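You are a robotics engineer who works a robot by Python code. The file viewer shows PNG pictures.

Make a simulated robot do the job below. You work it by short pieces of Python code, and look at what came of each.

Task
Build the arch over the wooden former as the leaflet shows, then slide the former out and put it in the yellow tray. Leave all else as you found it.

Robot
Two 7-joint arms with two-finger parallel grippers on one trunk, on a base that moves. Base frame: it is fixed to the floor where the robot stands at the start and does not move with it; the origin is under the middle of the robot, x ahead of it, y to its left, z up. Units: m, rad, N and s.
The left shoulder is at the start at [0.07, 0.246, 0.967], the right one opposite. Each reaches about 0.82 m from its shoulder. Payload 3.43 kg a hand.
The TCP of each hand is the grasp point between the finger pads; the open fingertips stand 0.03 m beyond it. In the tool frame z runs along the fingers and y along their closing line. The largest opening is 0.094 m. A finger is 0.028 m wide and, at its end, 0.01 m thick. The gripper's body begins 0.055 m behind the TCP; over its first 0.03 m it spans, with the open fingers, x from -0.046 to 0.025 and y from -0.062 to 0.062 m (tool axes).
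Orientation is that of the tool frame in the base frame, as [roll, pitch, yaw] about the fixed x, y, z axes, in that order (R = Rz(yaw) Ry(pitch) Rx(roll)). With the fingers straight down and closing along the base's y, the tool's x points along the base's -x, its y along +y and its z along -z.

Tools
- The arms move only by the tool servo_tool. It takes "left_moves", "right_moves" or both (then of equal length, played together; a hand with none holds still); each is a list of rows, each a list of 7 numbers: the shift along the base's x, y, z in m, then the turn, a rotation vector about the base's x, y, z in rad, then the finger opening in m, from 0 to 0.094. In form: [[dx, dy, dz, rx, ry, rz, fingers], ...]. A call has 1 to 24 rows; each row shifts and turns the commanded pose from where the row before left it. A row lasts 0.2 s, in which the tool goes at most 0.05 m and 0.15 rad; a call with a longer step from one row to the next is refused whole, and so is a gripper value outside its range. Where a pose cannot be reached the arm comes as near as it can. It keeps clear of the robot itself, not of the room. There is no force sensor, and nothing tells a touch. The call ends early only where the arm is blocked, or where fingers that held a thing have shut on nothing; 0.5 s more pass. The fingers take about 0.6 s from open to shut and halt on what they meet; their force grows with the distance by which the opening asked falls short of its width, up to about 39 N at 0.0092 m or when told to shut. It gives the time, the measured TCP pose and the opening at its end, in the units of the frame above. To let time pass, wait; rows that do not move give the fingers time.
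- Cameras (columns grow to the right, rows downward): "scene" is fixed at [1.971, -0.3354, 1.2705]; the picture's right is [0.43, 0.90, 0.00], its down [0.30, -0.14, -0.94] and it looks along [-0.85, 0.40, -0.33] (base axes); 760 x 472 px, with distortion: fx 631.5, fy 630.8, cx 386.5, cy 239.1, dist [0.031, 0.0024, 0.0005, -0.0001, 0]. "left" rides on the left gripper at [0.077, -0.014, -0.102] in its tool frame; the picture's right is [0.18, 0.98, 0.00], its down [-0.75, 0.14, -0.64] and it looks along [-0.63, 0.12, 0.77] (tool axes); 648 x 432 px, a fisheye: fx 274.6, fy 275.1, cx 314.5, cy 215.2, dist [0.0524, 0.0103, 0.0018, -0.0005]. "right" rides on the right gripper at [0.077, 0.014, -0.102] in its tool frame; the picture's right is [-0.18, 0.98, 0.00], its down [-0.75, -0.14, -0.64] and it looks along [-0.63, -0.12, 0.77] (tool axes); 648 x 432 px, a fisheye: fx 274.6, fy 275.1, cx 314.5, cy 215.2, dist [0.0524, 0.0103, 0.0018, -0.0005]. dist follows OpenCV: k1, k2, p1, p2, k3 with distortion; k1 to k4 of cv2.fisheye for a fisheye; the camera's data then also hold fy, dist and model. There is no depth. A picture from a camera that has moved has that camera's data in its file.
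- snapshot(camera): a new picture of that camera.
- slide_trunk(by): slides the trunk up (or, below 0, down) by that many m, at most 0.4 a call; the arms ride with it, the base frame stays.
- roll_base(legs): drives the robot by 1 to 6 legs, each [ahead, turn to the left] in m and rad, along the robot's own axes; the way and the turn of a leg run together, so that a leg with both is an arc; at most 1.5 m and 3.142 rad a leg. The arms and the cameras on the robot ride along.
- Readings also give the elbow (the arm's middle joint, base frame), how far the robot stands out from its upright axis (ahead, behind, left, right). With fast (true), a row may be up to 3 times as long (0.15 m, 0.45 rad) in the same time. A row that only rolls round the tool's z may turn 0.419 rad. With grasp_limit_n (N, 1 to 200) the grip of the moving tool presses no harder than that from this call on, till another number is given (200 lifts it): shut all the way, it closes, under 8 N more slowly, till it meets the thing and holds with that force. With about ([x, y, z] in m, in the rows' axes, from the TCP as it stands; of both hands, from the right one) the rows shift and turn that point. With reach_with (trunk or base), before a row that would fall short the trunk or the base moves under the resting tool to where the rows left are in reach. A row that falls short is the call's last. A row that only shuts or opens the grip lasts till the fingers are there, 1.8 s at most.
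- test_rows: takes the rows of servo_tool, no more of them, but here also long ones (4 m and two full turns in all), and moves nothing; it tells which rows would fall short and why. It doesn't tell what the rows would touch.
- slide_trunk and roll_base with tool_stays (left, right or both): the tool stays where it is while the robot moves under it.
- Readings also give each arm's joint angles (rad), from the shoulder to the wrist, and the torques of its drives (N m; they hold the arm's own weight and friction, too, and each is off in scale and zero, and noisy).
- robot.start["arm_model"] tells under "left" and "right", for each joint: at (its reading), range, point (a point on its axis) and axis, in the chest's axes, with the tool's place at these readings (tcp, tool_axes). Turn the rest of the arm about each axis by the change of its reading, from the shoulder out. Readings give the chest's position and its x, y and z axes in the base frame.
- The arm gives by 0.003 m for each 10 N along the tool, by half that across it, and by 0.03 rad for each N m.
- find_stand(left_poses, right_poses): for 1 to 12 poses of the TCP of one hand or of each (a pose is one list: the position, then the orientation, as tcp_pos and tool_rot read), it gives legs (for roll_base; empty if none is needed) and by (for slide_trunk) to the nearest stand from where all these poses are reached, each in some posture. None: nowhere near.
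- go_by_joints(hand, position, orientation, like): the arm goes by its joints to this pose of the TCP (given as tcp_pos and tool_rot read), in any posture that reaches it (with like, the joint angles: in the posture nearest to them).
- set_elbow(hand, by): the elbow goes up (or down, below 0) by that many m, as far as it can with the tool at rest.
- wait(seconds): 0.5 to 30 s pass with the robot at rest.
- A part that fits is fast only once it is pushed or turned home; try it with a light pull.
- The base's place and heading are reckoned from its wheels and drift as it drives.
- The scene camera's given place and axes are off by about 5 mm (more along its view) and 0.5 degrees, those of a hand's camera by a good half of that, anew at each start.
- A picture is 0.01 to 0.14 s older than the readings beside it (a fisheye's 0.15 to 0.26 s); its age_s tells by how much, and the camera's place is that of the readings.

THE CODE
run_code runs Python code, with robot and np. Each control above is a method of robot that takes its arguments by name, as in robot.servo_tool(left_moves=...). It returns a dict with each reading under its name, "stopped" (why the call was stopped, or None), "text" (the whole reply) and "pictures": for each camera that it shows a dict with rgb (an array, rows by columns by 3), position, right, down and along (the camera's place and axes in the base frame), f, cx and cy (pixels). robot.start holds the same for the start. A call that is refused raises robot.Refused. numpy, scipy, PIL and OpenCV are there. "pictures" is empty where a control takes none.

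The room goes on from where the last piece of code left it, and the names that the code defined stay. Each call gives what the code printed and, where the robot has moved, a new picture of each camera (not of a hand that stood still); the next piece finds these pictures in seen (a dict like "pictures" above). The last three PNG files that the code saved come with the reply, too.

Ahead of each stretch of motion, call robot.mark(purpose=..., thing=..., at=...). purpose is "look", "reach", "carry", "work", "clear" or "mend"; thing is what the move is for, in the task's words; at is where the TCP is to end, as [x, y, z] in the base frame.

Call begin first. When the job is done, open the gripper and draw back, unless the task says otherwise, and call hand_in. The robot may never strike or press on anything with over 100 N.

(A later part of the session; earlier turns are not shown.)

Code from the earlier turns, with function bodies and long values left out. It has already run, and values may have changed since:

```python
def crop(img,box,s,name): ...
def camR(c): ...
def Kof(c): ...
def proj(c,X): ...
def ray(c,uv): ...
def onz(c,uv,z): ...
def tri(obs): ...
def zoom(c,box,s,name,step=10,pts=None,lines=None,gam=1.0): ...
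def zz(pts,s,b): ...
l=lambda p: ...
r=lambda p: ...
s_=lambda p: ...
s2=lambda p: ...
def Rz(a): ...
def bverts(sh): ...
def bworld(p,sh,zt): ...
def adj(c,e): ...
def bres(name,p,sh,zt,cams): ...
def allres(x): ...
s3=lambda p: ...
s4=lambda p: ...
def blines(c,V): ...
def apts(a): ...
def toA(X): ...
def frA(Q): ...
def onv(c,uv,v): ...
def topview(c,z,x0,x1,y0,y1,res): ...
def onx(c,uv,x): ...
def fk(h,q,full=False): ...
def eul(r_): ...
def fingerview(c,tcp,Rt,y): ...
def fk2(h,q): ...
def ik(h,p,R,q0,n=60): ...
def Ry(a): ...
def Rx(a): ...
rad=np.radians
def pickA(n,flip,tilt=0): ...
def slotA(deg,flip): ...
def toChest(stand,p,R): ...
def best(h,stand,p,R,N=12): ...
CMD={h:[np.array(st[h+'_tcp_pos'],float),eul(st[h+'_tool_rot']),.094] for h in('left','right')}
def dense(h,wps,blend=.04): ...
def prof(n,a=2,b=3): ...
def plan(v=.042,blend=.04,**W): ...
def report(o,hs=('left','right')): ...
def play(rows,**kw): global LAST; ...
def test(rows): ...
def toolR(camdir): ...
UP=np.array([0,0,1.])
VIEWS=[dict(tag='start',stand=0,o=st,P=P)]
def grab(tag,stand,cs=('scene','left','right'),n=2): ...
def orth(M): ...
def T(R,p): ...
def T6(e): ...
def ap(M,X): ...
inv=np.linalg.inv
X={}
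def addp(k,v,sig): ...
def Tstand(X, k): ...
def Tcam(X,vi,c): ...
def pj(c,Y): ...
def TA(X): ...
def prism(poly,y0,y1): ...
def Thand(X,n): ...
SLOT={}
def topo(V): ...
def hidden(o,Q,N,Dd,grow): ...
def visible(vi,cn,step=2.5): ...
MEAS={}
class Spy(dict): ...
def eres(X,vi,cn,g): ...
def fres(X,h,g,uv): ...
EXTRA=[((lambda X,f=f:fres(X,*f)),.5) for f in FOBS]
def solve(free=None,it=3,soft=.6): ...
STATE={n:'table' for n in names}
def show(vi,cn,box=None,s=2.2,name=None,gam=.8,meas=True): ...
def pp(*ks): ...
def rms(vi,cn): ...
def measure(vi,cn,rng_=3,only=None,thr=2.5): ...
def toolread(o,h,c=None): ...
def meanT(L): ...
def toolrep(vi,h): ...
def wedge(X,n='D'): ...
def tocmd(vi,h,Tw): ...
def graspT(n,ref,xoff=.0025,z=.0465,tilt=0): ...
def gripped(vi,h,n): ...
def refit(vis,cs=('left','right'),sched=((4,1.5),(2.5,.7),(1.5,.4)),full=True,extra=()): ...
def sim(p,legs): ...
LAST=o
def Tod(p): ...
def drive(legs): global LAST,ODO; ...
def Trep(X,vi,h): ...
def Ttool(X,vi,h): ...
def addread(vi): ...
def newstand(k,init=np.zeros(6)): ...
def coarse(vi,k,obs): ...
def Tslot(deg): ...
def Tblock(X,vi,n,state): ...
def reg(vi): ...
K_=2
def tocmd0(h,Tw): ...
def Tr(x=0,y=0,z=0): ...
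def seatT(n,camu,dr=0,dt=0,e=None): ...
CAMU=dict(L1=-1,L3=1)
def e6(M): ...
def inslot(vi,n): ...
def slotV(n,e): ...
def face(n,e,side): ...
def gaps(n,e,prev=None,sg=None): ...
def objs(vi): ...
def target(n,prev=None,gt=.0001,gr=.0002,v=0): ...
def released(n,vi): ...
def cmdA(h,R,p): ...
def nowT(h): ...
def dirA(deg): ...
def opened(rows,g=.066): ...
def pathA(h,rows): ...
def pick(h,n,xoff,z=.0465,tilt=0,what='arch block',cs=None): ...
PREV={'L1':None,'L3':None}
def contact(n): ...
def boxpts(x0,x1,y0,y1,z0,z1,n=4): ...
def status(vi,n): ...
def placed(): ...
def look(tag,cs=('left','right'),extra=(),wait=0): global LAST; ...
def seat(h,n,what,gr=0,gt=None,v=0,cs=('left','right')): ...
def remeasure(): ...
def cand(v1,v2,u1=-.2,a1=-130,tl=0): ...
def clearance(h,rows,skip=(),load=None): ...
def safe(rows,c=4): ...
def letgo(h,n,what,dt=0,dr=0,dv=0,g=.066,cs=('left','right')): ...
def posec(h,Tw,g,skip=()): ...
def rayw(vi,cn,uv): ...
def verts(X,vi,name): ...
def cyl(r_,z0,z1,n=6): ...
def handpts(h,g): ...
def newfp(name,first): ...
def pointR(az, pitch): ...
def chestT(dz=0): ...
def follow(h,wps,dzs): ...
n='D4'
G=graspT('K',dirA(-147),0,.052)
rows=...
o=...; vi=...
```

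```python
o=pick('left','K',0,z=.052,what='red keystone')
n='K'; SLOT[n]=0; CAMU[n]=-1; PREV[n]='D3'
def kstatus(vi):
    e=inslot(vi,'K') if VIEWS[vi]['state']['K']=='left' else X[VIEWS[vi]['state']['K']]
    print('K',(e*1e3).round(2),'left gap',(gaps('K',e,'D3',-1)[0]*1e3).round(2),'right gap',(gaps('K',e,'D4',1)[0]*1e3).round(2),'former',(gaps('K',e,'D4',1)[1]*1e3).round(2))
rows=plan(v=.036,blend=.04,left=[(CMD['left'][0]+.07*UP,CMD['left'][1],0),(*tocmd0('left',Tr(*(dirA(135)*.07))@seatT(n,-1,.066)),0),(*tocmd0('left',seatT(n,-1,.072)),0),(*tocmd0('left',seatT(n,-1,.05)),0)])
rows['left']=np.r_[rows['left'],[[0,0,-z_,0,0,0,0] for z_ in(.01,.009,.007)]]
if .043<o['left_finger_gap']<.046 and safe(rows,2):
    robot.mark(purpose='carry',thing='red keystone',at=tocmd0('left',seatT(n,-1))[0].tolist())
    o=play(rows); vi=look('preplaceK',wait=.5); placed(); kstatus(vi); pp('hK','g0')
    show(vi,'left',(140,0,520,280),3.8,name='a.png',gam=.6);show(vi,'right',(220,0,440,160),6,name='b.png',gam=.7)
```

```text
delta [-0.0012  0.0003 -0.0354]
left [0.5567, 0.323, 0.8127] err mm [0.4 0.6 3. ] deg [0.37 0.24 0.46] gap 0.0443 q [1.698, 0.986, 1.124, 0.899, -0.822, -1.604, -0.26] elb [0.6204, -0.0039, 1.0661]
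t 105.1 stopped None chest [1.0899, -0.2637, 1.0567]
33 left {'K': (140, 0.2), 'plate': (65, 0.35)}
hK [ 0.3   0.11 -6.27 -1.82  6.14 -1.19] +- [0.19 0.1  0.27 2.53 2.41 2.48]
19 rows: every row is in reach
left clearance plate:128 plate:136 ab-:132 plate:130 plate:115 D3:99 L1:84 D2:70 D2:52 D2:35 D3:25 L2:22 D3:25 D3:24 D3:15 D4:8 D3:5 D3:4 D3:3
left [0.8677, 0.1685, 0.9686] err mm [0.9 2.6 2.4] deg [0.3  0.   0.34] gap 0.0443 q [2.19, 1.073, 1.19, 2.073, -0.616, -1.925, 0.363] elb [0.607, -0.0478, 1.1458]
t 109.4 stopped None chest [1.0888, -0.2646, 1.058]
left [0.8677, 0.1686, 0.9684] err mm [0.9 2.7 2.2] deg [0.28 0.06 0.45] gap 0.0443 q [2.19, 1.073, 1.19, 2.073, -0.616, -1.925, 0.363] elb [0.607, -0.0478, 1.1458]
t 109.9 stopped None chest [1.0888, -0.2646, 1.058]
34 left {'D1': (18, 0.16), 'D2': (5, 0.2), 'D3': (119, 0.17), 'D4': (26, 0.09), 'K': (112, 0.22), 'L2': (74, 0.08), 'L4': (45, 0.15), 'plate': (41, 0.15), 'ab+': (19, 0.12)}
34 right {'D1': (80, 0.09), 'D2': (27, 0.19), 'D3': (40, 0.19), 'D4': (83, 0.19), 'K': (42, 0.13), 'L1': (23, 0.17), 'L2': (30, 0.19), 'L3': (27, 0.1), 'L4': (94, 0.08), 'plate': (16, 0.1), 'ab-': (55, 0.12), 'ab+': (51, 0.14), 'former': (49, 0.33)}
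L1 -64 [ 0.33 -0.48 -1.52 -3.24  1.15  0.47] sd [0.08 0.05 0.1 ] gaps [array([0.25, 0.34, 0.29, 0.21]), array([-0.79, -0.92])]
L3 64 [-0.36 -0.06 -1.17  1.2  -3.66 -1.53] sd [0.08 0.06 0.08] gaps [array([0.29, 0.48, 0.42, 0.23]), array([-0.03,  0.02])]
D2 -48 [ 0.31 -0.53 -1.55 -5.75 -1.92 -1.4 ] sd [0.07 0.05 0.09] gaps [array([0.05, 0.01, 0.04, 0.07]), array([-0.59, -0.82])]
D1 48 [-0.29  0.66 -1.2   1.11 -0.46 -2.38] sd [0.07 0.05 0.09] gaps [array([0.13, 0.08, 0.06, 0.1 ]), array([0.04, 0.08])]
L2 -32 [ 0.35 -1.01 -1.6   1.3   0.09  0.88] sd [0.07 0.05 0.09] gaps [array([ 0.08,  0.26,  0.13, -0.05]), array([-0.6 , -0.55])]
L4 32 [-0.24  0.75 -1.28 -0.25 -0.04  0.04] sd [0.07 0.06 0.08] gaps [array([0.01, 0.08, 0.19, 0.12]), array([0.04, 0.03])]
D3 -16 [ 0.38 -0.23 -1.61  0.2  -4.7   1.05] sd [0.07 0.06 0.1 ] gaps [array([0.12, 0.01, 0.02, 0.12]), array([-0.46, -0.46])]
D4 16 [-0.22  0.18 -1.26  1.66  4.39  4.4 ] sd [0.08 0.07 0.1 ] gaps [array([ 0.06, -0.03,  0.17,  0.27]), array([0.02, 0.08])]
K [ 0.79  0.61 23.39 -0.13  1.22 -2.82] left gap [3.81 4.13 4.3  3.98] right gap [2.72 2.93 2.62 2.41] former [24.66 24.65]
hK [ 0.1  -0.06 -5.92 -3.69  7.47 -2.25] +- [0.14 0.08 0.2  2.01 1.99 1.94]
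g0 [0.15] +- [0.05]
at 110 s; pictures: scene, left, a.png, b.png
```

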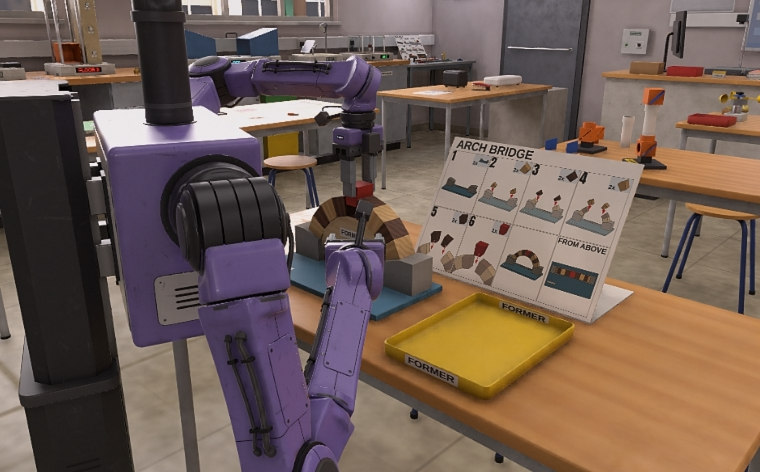

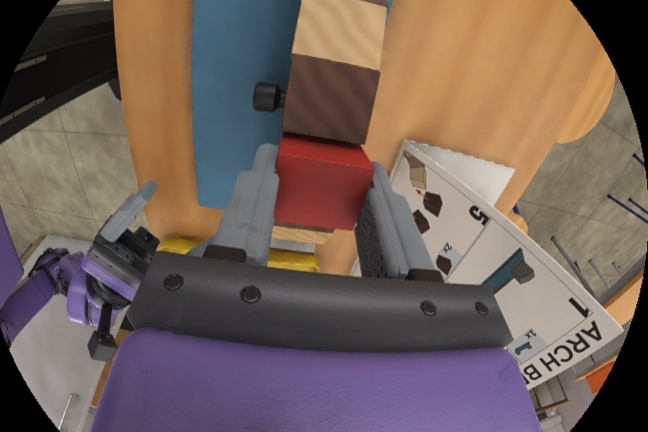

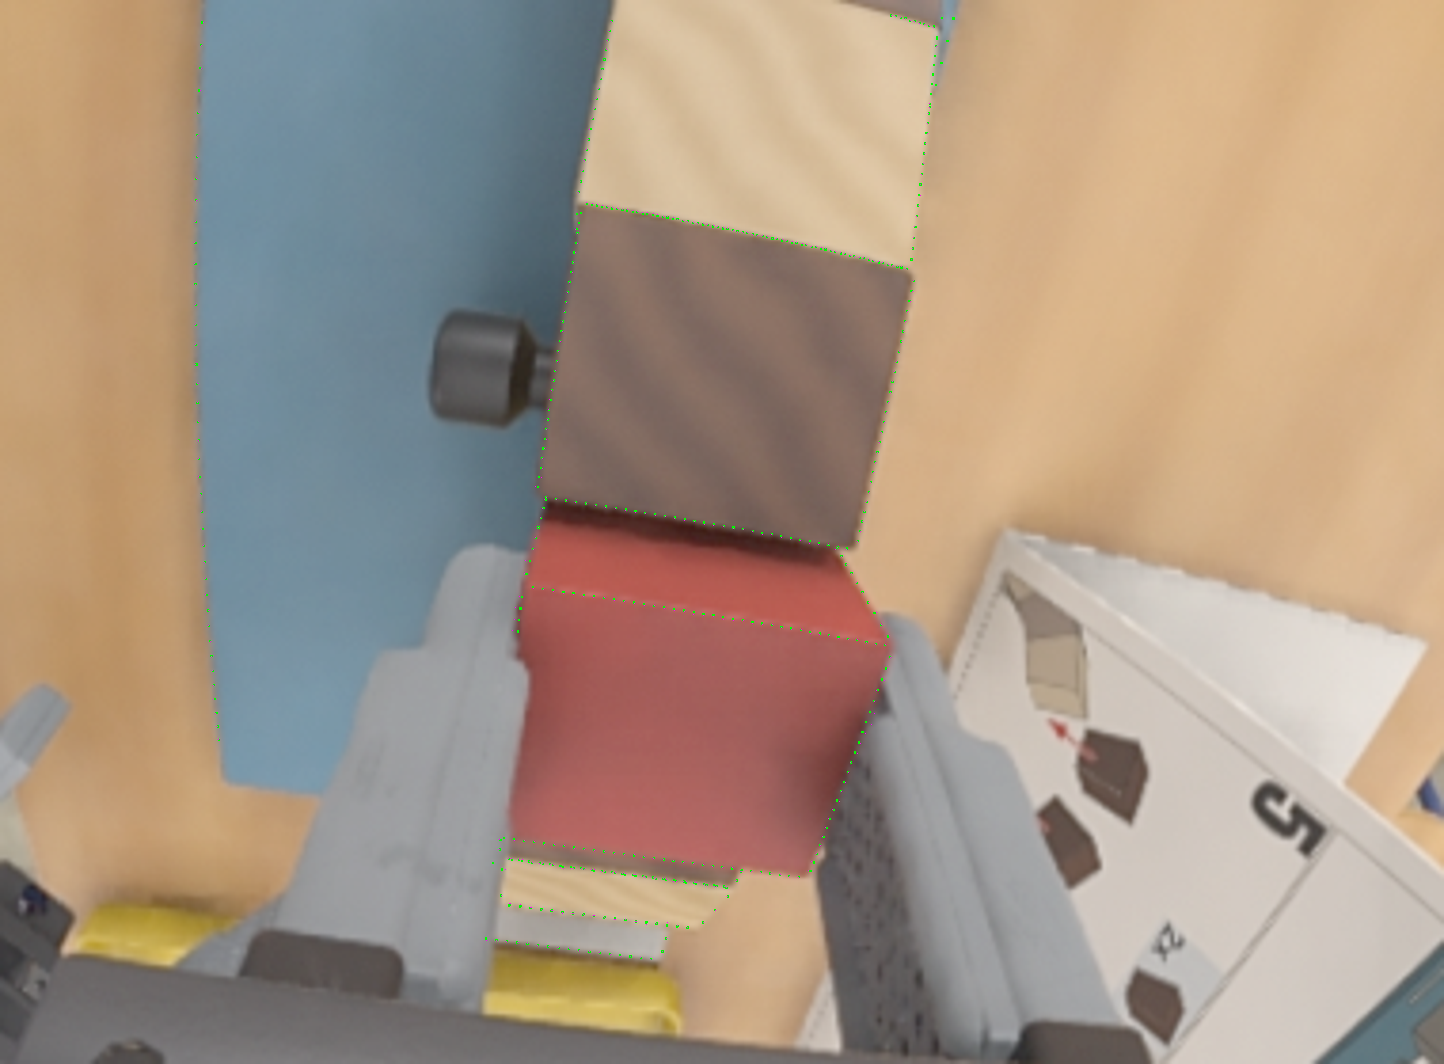

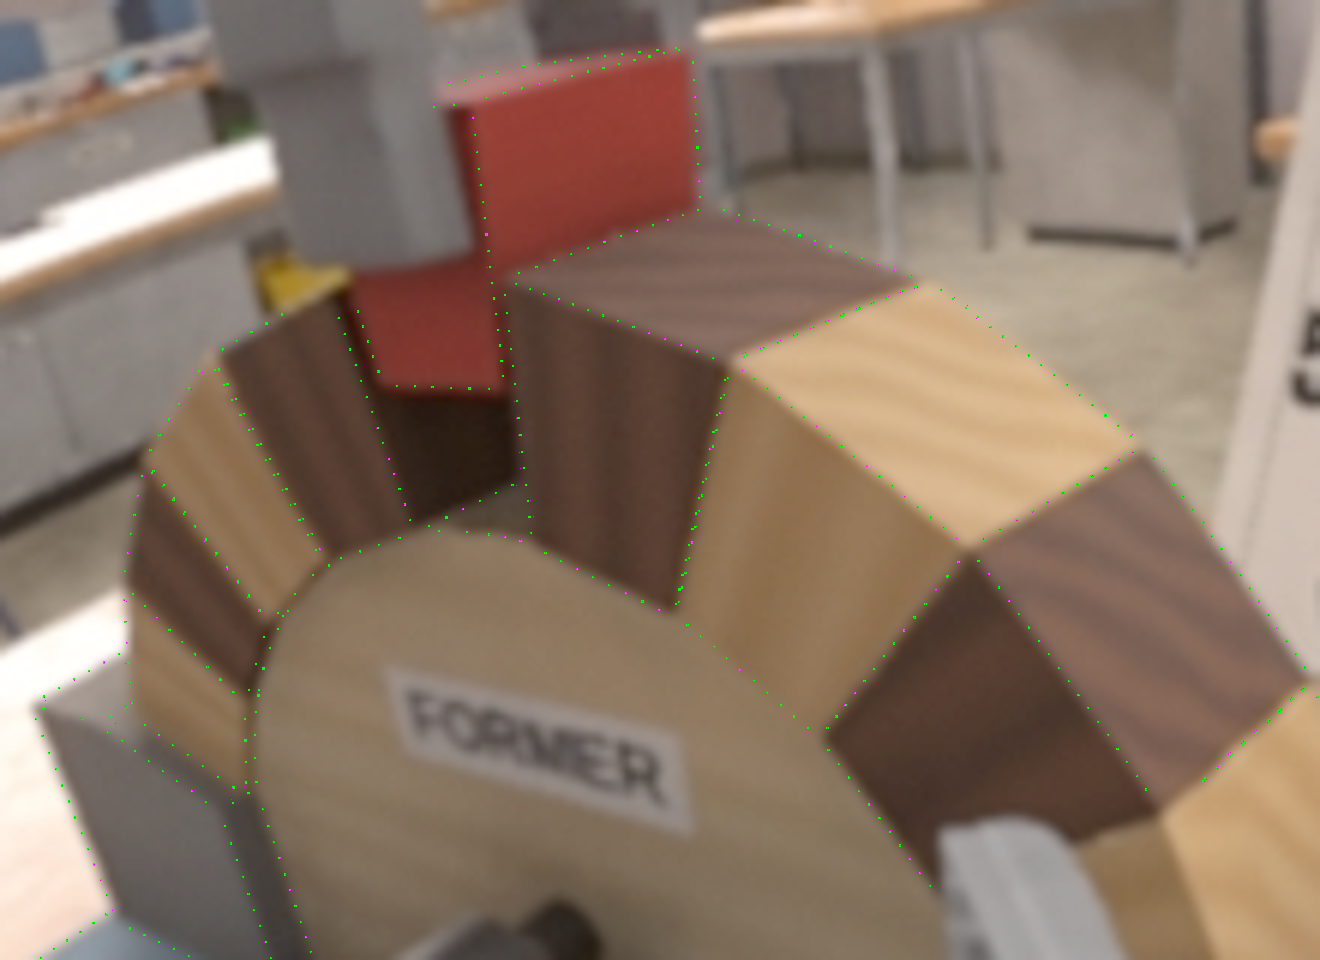

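```python
MEAS.pop((34,'right'))
e=np.array([.0001,0,-.0006,0,0,.001])
rows=plan(v=.007,left=[(*tocmd(vi,'left',seatT('K',-1,.012,e=e)),0),(*tocmd(vi,'left',seatT('K',-1,e=e)),0)])
robot.mark(purpose='work',thing='red keystone',at=tocmd(vi,'left',seatT('K',-1,e=e))[0].tolist())
o=play(rows)
def epoch(tag,sig=(.0005,.0005,.0005,.005,.005,.005)):
    ks=[]
    for n in SLOT:
        if STATE[n][0]=='p':
            old=STATE[n]; k='p'+tag+n; addp(k,X[old],[.01]*3+[.1]*3); EXTRA.append(((lambda X,k=k,old=old:(X[k]-X[old])/sig),1.)); STATE[n]=k; ks.append(k)
    return ks
ks=epoch('a'); vi=look('seatK',wait=.5); placed(); kstatus(vi); pp('v34left','v35left')
print(VIEWS[34]['o']['left_joint torques'],LAST['left_joint torques'])
show(vi,'left',(140,0,520,280),3.8,name='a.png',gam=.6);zoom(VIEWS[vi]['P']['right'],(220,0,500,200),5,'b.png',0,gam=.7)
```

```text
left [0.8672, 0.1662, 0.9463] err mm [0.8 1.2 4.1] deg [0.36 0.16 0.24] gap 0.0443 q [2.154, 1.089, 1.171, 2.103, -0.689, -1.869, 0.347] elb [0.6009, -0.0423, 1.136]
t 111.5 stopped None chest [1.0891, -0.2646, 1.058]
left [0.8673, 0.1663, 0.946] err mm [0.9 1.3 3.8] deg [0.25 0.12 0.24] gap 0.0443 q [2.154, 1.087, 1.169, 2.103, -0.689, -1.869, 0.346] elb [0.6009, -0.0423, 1.136]
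t 112.0 stopped None chest [1.089, -0.2648, 1.058]
35 left {'D1': (12, 0.09), 'D2': (9, 0.07), 'D3': (116, 0.08), 'D4': (46, 0.16), 'K': (95, 0.5), 'L2': (93, 0.09), 'L4': (49, 0.16), 'plate': (39, 0.12), 'ab+': (13, 0.09)}
35 right {'D1': (80, 0.08), 'D2': (24, 0.16), 'D3': (14, 0.18), 'D4': (62, 0.14), 'K': (19, 0.1), 'L1': (22, 0.11), 'L2': (25, 0.18), 'L3': (27, 0.11), 'L4': (94, 0.08), 'plate': (16, 0.05), 'ab-': (56, 0.15), 'ab+': (51, 0.11), 'former': (46, 0.35)}
L1 -64 [ 0.49 -0.67 -1.17 -4.7   0.75  1.42] sd [0.38 0.26 0.35] gaps [array([0.49, 0.56, 0.47, 0.4 ]), array([-0.42, -0.61])]
L3 64 [-0.39 -0.04 -1.08  1.14 -4.38 -1.22] sd [0.23 0.42 0.27] gaps [array([0.31, 0.54, 0.49, 0.27]), array([0.09, 0.13])]
D2 -48 [ 0.25 -0.66 -1.35 -8.64 -0.79 -4.91] sd [0.26 0.17 0.2 ] gaps [array([-0.2 , -0.19,  0.01,  0.  ]), array([-0.33, -0.68])]
D1 48 [-0.28  0.84 -1.24  1.63  0.44 -2.11] sd [0.15 0.22 0.17] gaps [array([ 0.14,  0.01, -0.01,  0.11]), array([0.01, 0.08])]
L2 -32 [ 0.04 -1.19 -1.65  2.27 -2.    1.06] sd [0.2  0.16 0.19] gaps [array([ 0.02,  0.05, -0.26, -0.28]), array([-0.67, -0.58])]
L4 32 [-0.14  0.76 -1.26  1.03 -2.53 -0.4 ] sd [0.16 0.17 0.14] gaps [array([-0.12,  0.07,  0.17, -0.03]), array([0.06, 0.1 ])]
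D3 -16 [-0.03 -0.49 -1.77 -3.34 -3.51 -1.07] sd [0.2  0.16 0.19] gaps [array([-0.09, -0.08,  0.  , -0.01]), array([-0.53, -0.66])]
D4 16 [ 0.01  0.37 -1.44  0.12 -1.19  3.6 ] sd [0.18 0.17 0.15] gaps [array([-0.12, -0.11,  0.08,  0.06]), array([-0.1, -0.1])]
K [-0.03 -1.19  1.2   1.68  0.6   1.28] left gap [0.4  0.64 0.52 0.29] right gap [0.57 0.56 0.47 0.48] former [2.45 2.51]
v34left [-0.93  0.76  0.87 -1.77  0.12  1.49] +- [0.16 0.16 0.17 1.05 1.07 0.96]
v35left [-1.04 -0.31 -0.63 -0.88  0.94  2.53] +- [0.24 0.21 0.19 1.3  1.24 1.17]
[11.06, -3.83, 7.96, -2.57, 0.04, -0.12, -0.03] [9.85, -3.34, 7.24, -2.19, 0.03, -0.09, -0.07]
at 112 s; pictures: scene, left, a.png, b.png
```

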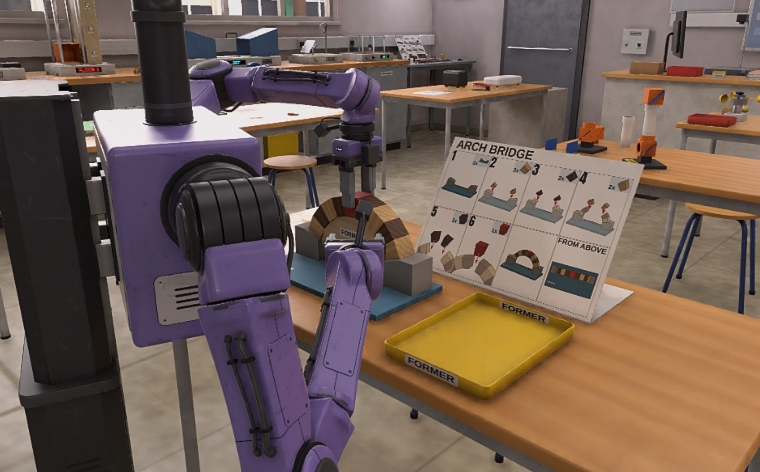

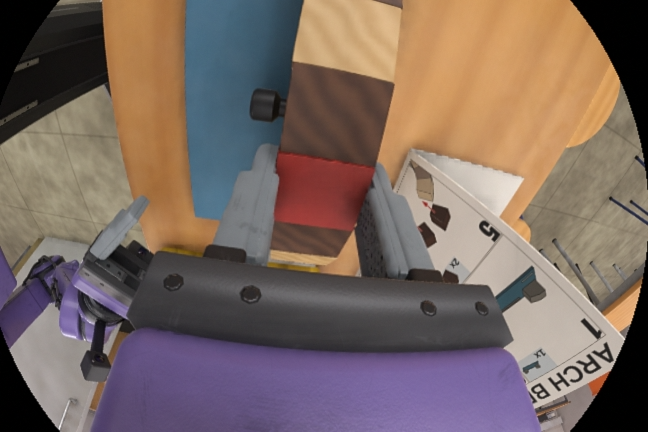

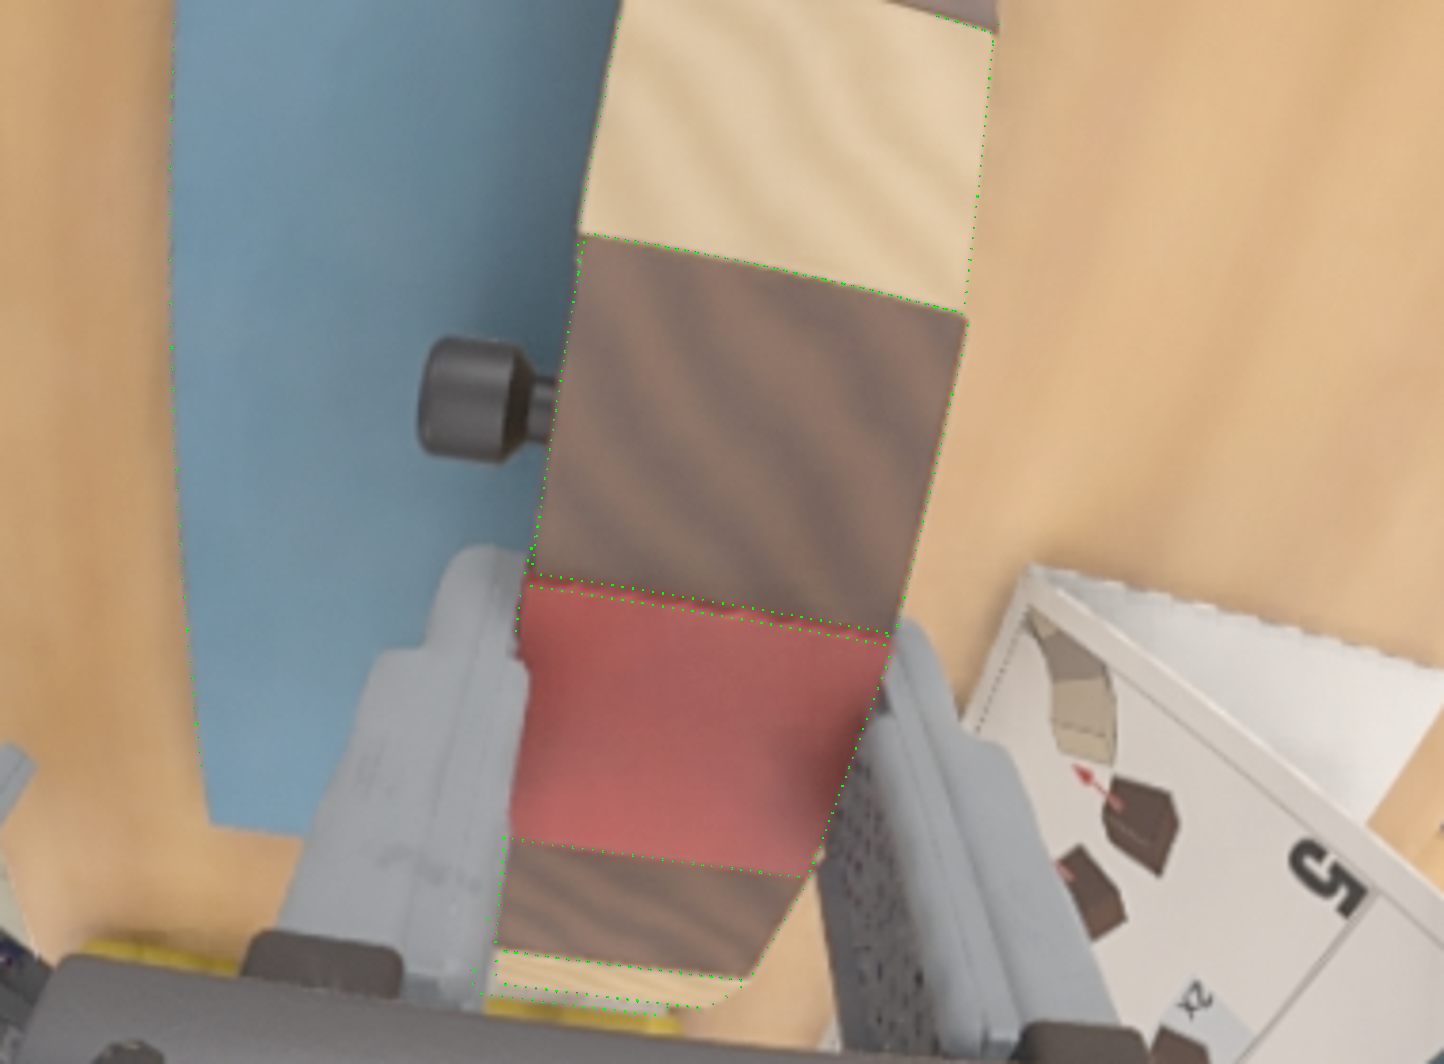

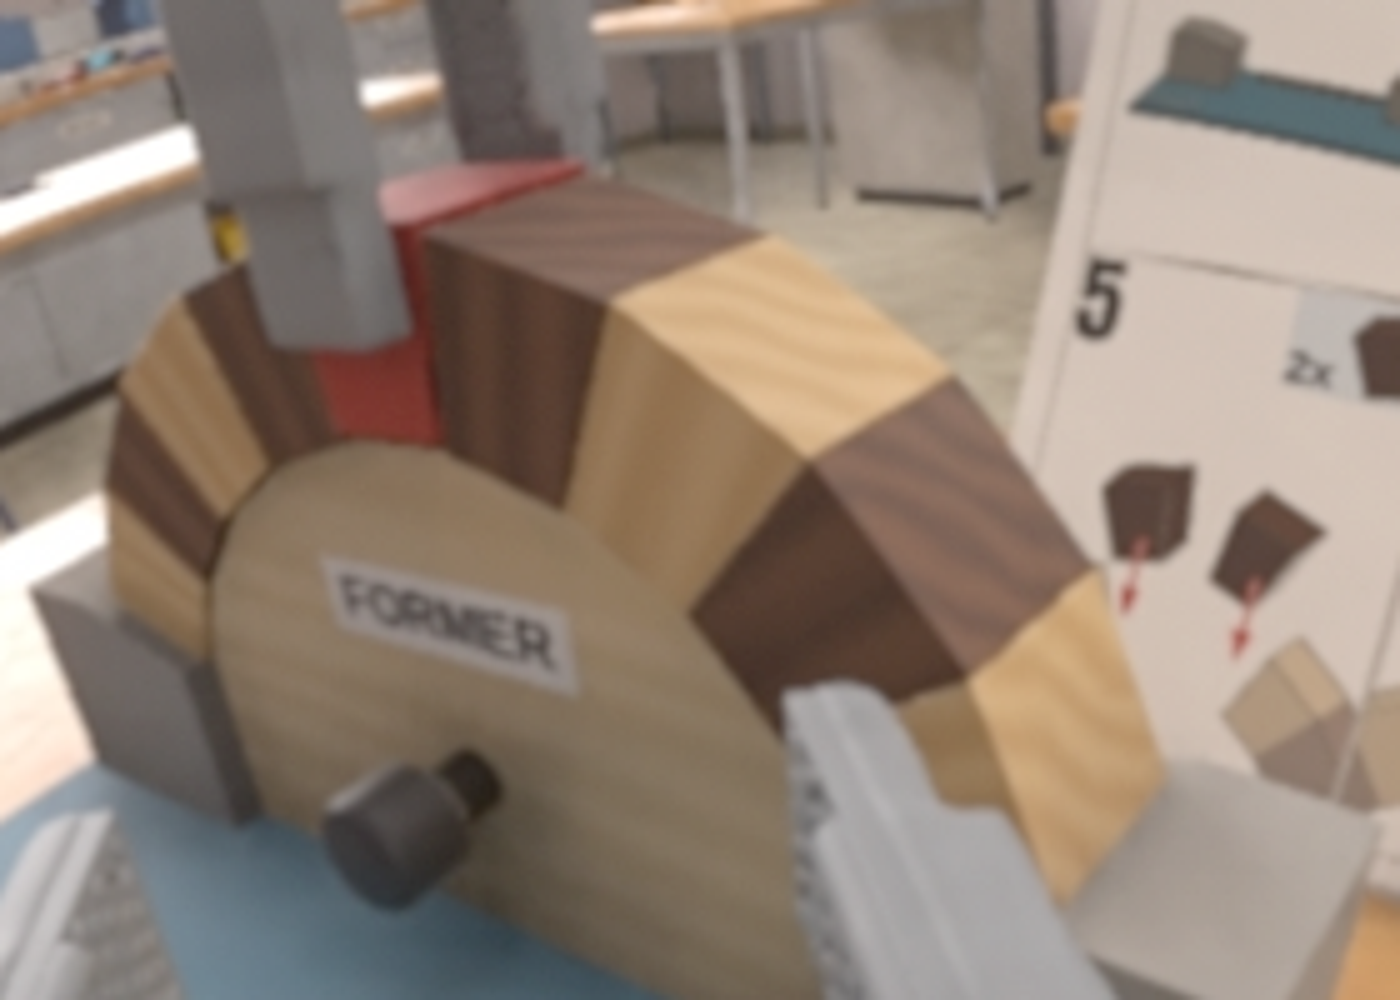

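```python
dw=(inv(Tstand(X,K_))@TA(X))[:3,:3]@np.array([0,.0006,-.002])
robot.mark(purpose='work',thing='red keystone',at=(CMD['left'][0]+dw).tolist())
o=play({'left':np.array([[*(dw/2),0,0,0,0]]*2)})
ks=epoch('b'); vi=look('pressK',wait=.5); placed(); kstatus(vi); pp('v35left','v36left','hK'); print(LAST['left_joint torques'])
show(vi,'left',(140,0,520,280),3.8,name='a.png',gam=.6);zoom(VIEWS[vi]['P']['right'],(220,0,500,200),5,'b.png',0,gam=.7)
```

```text
left [0.8673, 0.1667, 0.9443] err mm [1.1 1.1 4.1] deg [0.36 0.16 0.24] gap 0.0443 q [2.152, 1.087, 1.169, 2.103, -0.695, -1.866, 0.344] elb [0.6009, -0.0423, 1.136]
t 112.6 stopped None chest [1.089, -0.2649, 1.058]
left [0.8673, 0.1667, 0.9438] err mm [1.1 1.1 3.6] deg [0.25 0.12 0.24] gap 0.0443 q [2.15, 1.087, 1.169, 2.103, -0.695, -1.864, 0.344] elb [0.6009, -0.0423, 1.136]
t 113.1 stopped None chest [1.089, -0.2648, 1.058]
36 left {'D1': (4, 0.07), 'D2': (8, 0.05), 'D3': (97, 0.07), 'D4': (46, 0.15), 'K': (59, 0.18), 'L2': (95, 0.09), 'L4': (31, 0.2), 'plate': (39, 0.12), 'ab+': (5, 0.38)}
36 right {'D1': (79, 0.1), 'D2': (25, 0.11), 'D3': (14, 0.14), 'D4': (61, 0.13), 'K': (20, 0.12), 'L1': (22, 0.1), 'L2': (25, 0.13), 'L3': (26, 0.12), 'L4': (95, 0.1), 'plate': (16, 0.04), 'ab-': (55, 0.14), 'ab+': (50, 0.1), 'former': (45, 0.33)}
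L1 -64 [ 0.46 -0.76 -1.06 -6.84 -0.69  2.13] sd [0.51 0.33 0.47] gaps [array([0.53, 0.55, 0.42, 0.39]), array([-0.21, -0.49])]
L3 64 [-0.22 -0.07 -0.9   2.07 -5.82 -2.22] sd [0.29 0.56 0.35] gaps [array([0.17, 0.47, 0.38, 0.09]), array([0.23, 0.31])]
D2 -48 [  0.11  -0.73  -1.05 -12.11  -1.1  -10.  ] sd [0.3  0.19 0.21] gaps [array([-0.38, -0.32,  0.1 ,  0.04]), array([ 0.08, -0.4 ])]
D1 48 [-0.09  1.01 -1.19  3.68  0.48 -1.87] sd [0.15 0.26 0.19] gaps [array([ 0.13, -0.06, -0.01,  0.18]), array([0.02, 0.17])]
L2 -32 [-0.21 -1.17 -1.61  1.06 -2.95  1.3 ] sd [0.22 0.17 0.2 ] gaps [array([ 0.08,  0.08, -0.48, -0.49]), array([-0.54, -0.5 ])]
L4 32 [ 0.07  0.77 -1.18  2.51 -3.27  0.32] sd [0.17 0.22 0.16] gaps [array([-0.17,  0.06,  0.2 , -0.03]), array([0.12, 0.22])]
D3 -16 [-0.39 -0.55 -1.9  -9.77 -0.64 -1.54] sd [0.23 0.18 0.2 ] gaps [array([-0.28, -0.11, -0.04, -0.21]), array([-0.48, -0.88])]
D4 16 [ 0.29  0.43 -1.58 -1.56 -8.37  1.52] sd [0.2  0.19 0.16] gaps [array([-0.26,  0.03,  0.09, -0.2 ]), array([-0.19, -0.25])]
K [-0.08 -1.22 -0.5   1.99 -0.52  1.51] left gap [0.55 0.62 0.44 0.37] right gap [0.69 0.43 0.43 0.69] former [0.78 0.86]
v35left [-0.95 -0.25 -0.57 -0.75  0.76  2.5 ] +- [0.22 0.2  0.18 1.25 1.19 1.13]
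v36left [-0.93 -0.84 -0.89 -0.4  -0.21  2.78] +- [0.26 0.22 0.19 1.34 1.39 1.25]
hK [-0.1  -0.2  -5.58 -0.38  6.89 -0.46] +- [0.14 0.08 0.2  1.76 1.98 1.9 ]
[9.61, -3.07, 7.12, -1.94, 0.04, -0.06, -0.03]
at 113 s; pictures: scene, a.png, b.png
```

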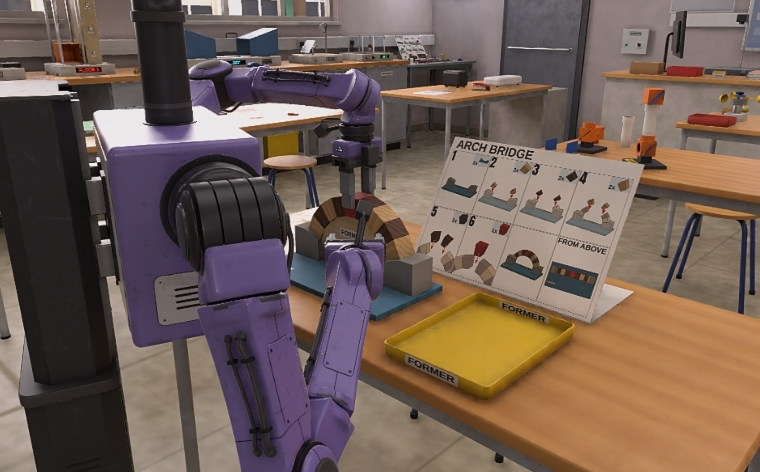

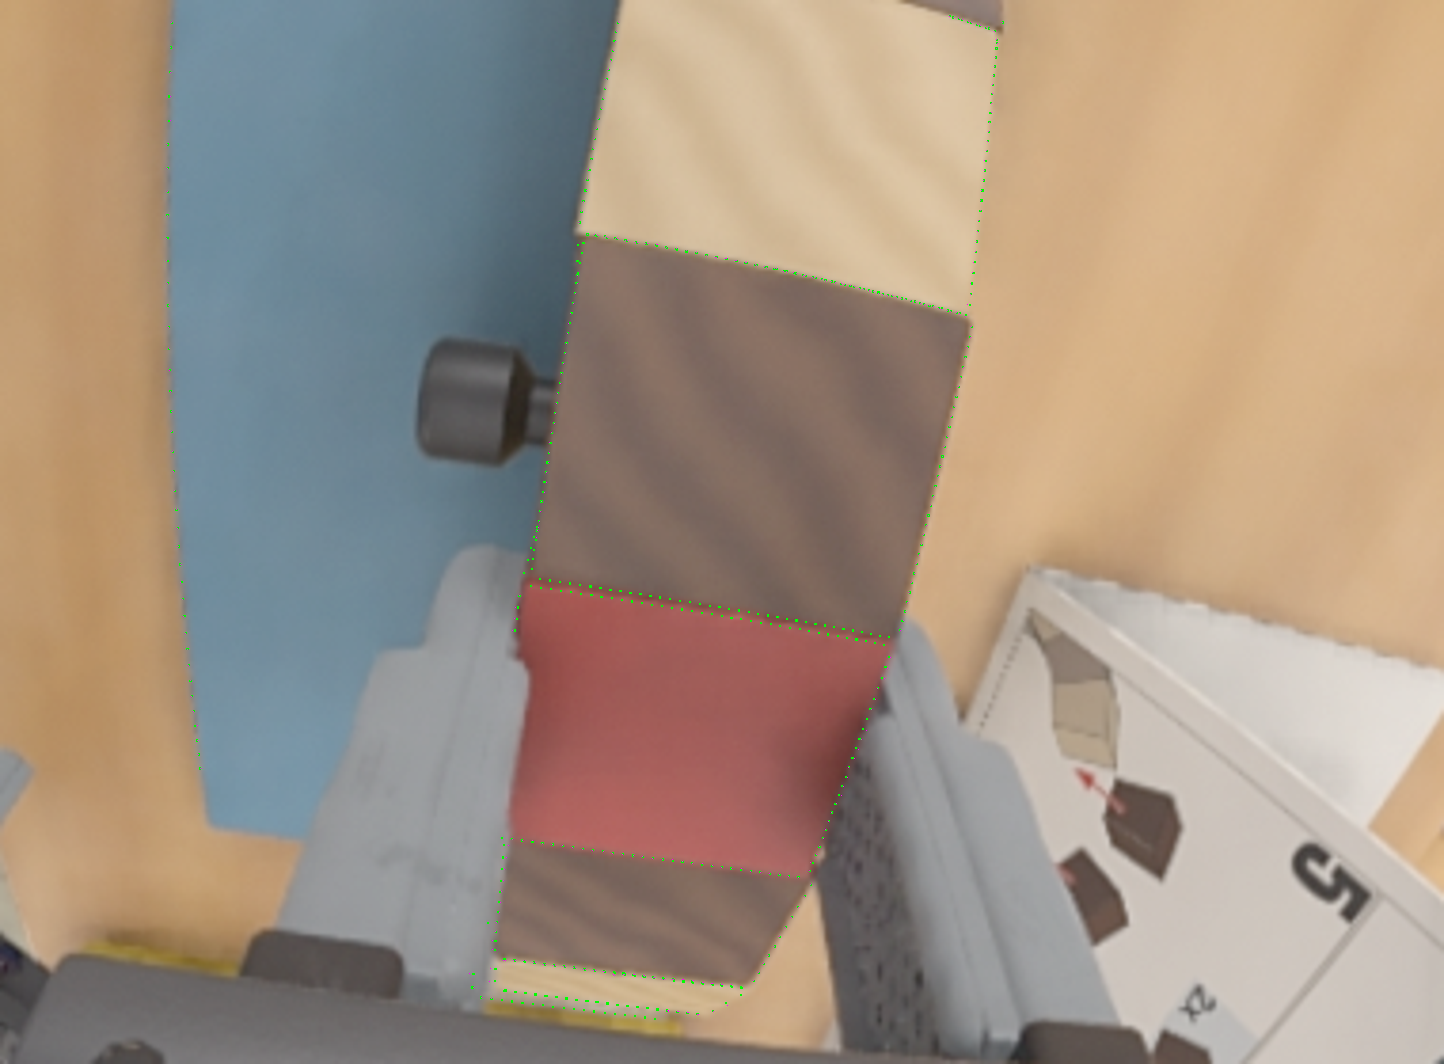

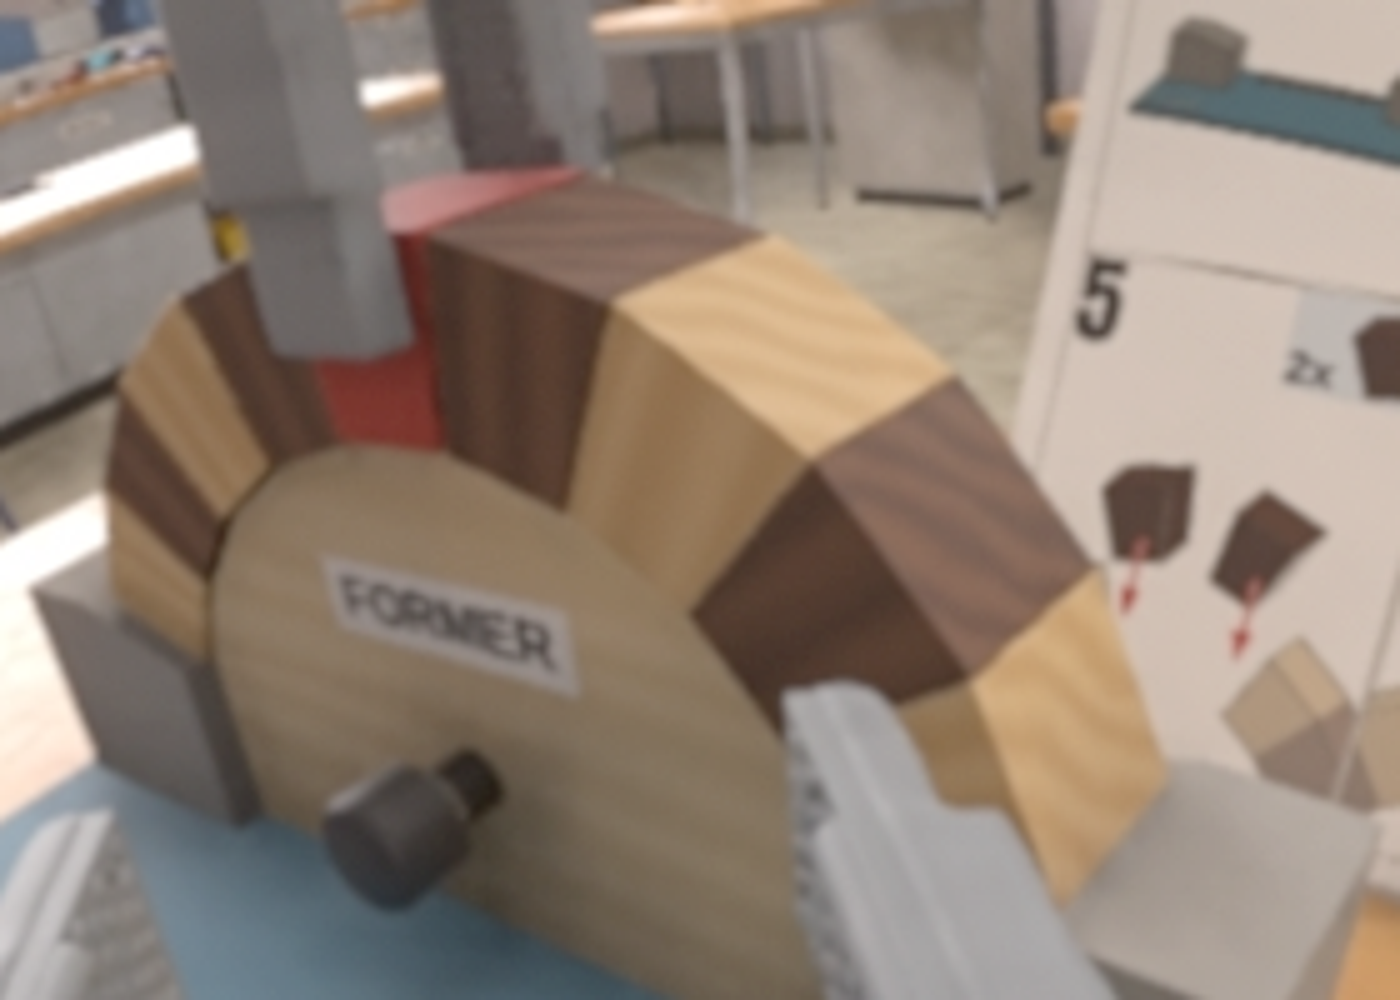

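```python
ks=epoch('c'); vi=letgo('left','K','red keystone'); kstatus(vi)
RL=Rz(rad(20))@Ry(rad(-28))@toolR(rad(180))
rows=plan(v=.045,blend=.04,left=[(*tocmd0('left',seatT('K',-1,.066)),.066),(*cmdA('left',Ry(rad(-15))@toolR(rad(188)),[-.14,0,.225]),.08),(*cmdA('left',RL,[-.26,-.05,.17]),.09)])
if safe(rows):
    robot.mark(purpose='clear',thing='red keystone',at=cmdA('left',RL,[-.26,-.05,.17])[0].tolist())
    o=play(rows); vi=look('built',wait=.5); placed(); kstatus(vi)
    zoom(VIEWS[vi]['P']['right'],(220,0,500,200),5,'b.png',0,gam=.7)
```

```text
left [0.8674, 0.1664, 0.9426] err mm [1.2 0.8 2.4] deg [0.25 0.12 0.24] gap 0.0663 q [2.149, 1.089, 1.168, 2.105, -0.7, -1.862, 0.344] elb [0.604, -0.0436, 1.1347]
t 113.8 stopped None chest [1.0889, -0.2647, 1.058]
37 left {'D1': (12, 0.33), 'D2': (8, 0.07), 'D3': (102, 0.07), 'D4': (77, 0.15), 'K': (69, 0.12), 'L2': (95, 0.1), 'L4': (39, 0.24), 'plate': (36, 0.15), 'ab+': (16, 0.21)}
37 right {'D1': (80, 0.08), 'D2': (25, 0.1), 'D3': (9, 0.04), 'D4': (62, 0.14), 'K': (27, 0.12), 'L1': (22, 0.11), 'L2': (16, 0.13), 'L3': (26, 0.12), 'L4': (96, 0.1), 'plate': (16, 0.04), 'ab-': (56, 0.13), 'ab+': (50, 0.1), 'former': (46, 0.35)}
L1 -64 [ 0.45 -0.72 -0.94 -7.83 -3.23  3.47] sd [0.61 0.39 0.54] gaps [array([0.6 , 0.53, 0.33, 0.4 ]), array([-0.03, -0.34])]
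L3 64 [-0.21 -0.13 -0.83  2.65 -7.53 -3.28] sd [0.33 0.66 0.41] gaps [array([0.15, 0.53, 0.4 , 0.02]), array([0.27, 0.37])]
D2 -48 [ -0.02  -0.57  -0.76 -12.19  -2.19 -13.42] sd [0.32 0.21 0.22] gaps [array([-0.58, -0.45,  0.17,  0.04]), array([ 0.43, -0.05])]
D1 48 [-0.2   0.78 -0.89  3.01  1.63 -2.68] sd [0.15 0.24 0.19] gaps [array([0.34, 0.04, 0.1 , 0.4 ]), array([0.32, 0.44])]
L2 -32 [-0.25 -1.08 -1.22  4.52 -4.55 -0.59] sd [0.23 0.17 0.22] gaps [array([ 0.3 ,  0.28, -0.33, -0.32]), array([-0.17,  0.01])]
L4 32 [ 0.06  0.74 -0.98  2.51 -4.37 -2.19] sd [0.16 0.17 0.15] gaps [array([-0.2 ,  0.13,  0.18, -0.14]), array([0.32, 0.42])]
D3 -16 [-0.55 -0.51 -1.6  -8.78 -1.66 -1.26] sd [0.24 0.18 0.19] gaps [array([-0.29, -0.09, -0.09, -0.29]), array([-0.17, -0.52])]
D4 16 [ 0.31  0.24 -1.2   0.9  -1.46  2.12] sd [0.2  0.16 0.15] gaps [array([-0.15, -0.2 ,  0.02,  0.06]), array([0.16, 0.19])]
K [-0.13 -0.95 -0.58 -0.63  2.41 -1.41] left gap [0.54 0.78 0.72 0.49] right gap [0.81 0.72 0.56 0.65] former [0.78 0.76]
11 rows: every row is in reach
left clearance K:10 K:10 D3:23 L2:34 K:35 D2:41 D3:49 L1:59 L2:69 ab-:62 ab-:63
left [0.6396, 0.0325, 0.9304] err mm [0.8 0.3 3.1] deg [ 0.1  -0.12  0.67] gap 0.089 q [2.323, 2.339, 1.307, 2.26, -0.586, -2.248, 0.033] elb [0.6141, -0.3117, 0.9309]
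t 116.6 stopped None chest [1.0888, -0.2646, 1.058]
left [0.6393, 0.0324, 0.9301] err mm [0.5 0.2 2.8] deg [ 0.11 -0.05  0.76] gap 0.089 q [2.321, 2.339, 1.307, 2.258, -0.586, -2.248, 0.033] elb [0.6141, -0.3117, 0.9309]
t 117.1 stopped None chest [1.0888, -0.2647, 1.058]
38 left {'D1': (6, 0.04), 'D2': (61, 0.1), 'D3': (5, 0.68), 'D4': (3, 0.13), 'K': (8, 0.22), 'L1': (50, 0.09), 'L2': (38, 0.18), 'L3': (5, 0.04), 'L4': (4, 0.03), 'plate': (151, 0.27), 'ab-': (118, 0.19), 'ab+': (19, 0.17), 'former': (20, 0.12)}
38 right {'D1': (79, 0.09), 'D2': (24, 0.08), 'D3': (37, 0.25), 'D4': (62, 0.14), 'K': (41, 0.12), 'L1': (23, 0.12), 'L2': (31, 0.19), 'L3': (27, 0.11), 'L4': (95, 0.1), 'plate': (16, 0.09), 'ab-': (53, 0.16), 'ab+': (49, 0.11), 'former': (46, 0.18)}
L1 -64 [ 0.15 -0.57 -0.7  -6.06 -4.25  2.83] sd [0.15 0.11 0.2 ] gaps [array([0.35, 0.25, 0.09, 0.18]), array([ 0.22, -0.02])]
L3 64 [-0.25 -0.08 -0.84  3.36 -7.76 -4.88] sd [0.21 0.25 0.22] gaps [array([0.23, 0.64, 0.44, 0.04]), array([0.19, 0.32])]
D2 -48 [  0.08  -0.62  -0.83 -11.19  -4.06 -12.93] sd [0.15 0.1  0.15] gaps [array([-0.14, -0.04,  0.55,  0.45]), array([ 0.39, -0.06])]
D1 48 [-0.21  0.61 -0.73  3.21  0.37 -2.87] sd [0.12 0.16 0.14] gaps [array([0.27, 0.01, 0.14, 0.4 ]), array([0.44, 0.57])]
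L2 -32 [-0.09 -1.12 -1.06  4.35 -2.36 -0.77] sd [0.15 0.11 0.15] gaps [array([ 0.27,  0.42, -0.16, -0.31]), array([0.02, 0.2 ])]
L4 32 [ 0.04  0.66 -0.86  3.15 -3.13 -2.02] sd [0.13 0.14 0.12] gaps [array([-0.13,  0.1 ,  0.18, -0.05]), array([0.41, 0.54])]
D3 -16 [-0.42 -0.55 -1.65 -8.32 -2.84 -3.16] sd [0.17 0.12 0.15] gaps [array([-0.29, -0.23, -0.15, -0.21]), array([-0.2 , -0.53])]
D4 16 [ 0.31  0.19 -1.08  2.28 -1.85  3.76] sd [0.16 0.12 0.12] gaps [array([-0.22, -0.19,  0.1 ,  0.07]), array([0.25, 0.34])]
K [-0.1  -1.08 -0.47 -2.2   4.04 -3.04] left gap [0.42 0.77 0.69 0.35] right gap [0.93 0.75 0.45 0.63] former [0.94 0.85]
at 117 s; pictures: scene, left, b.png
```

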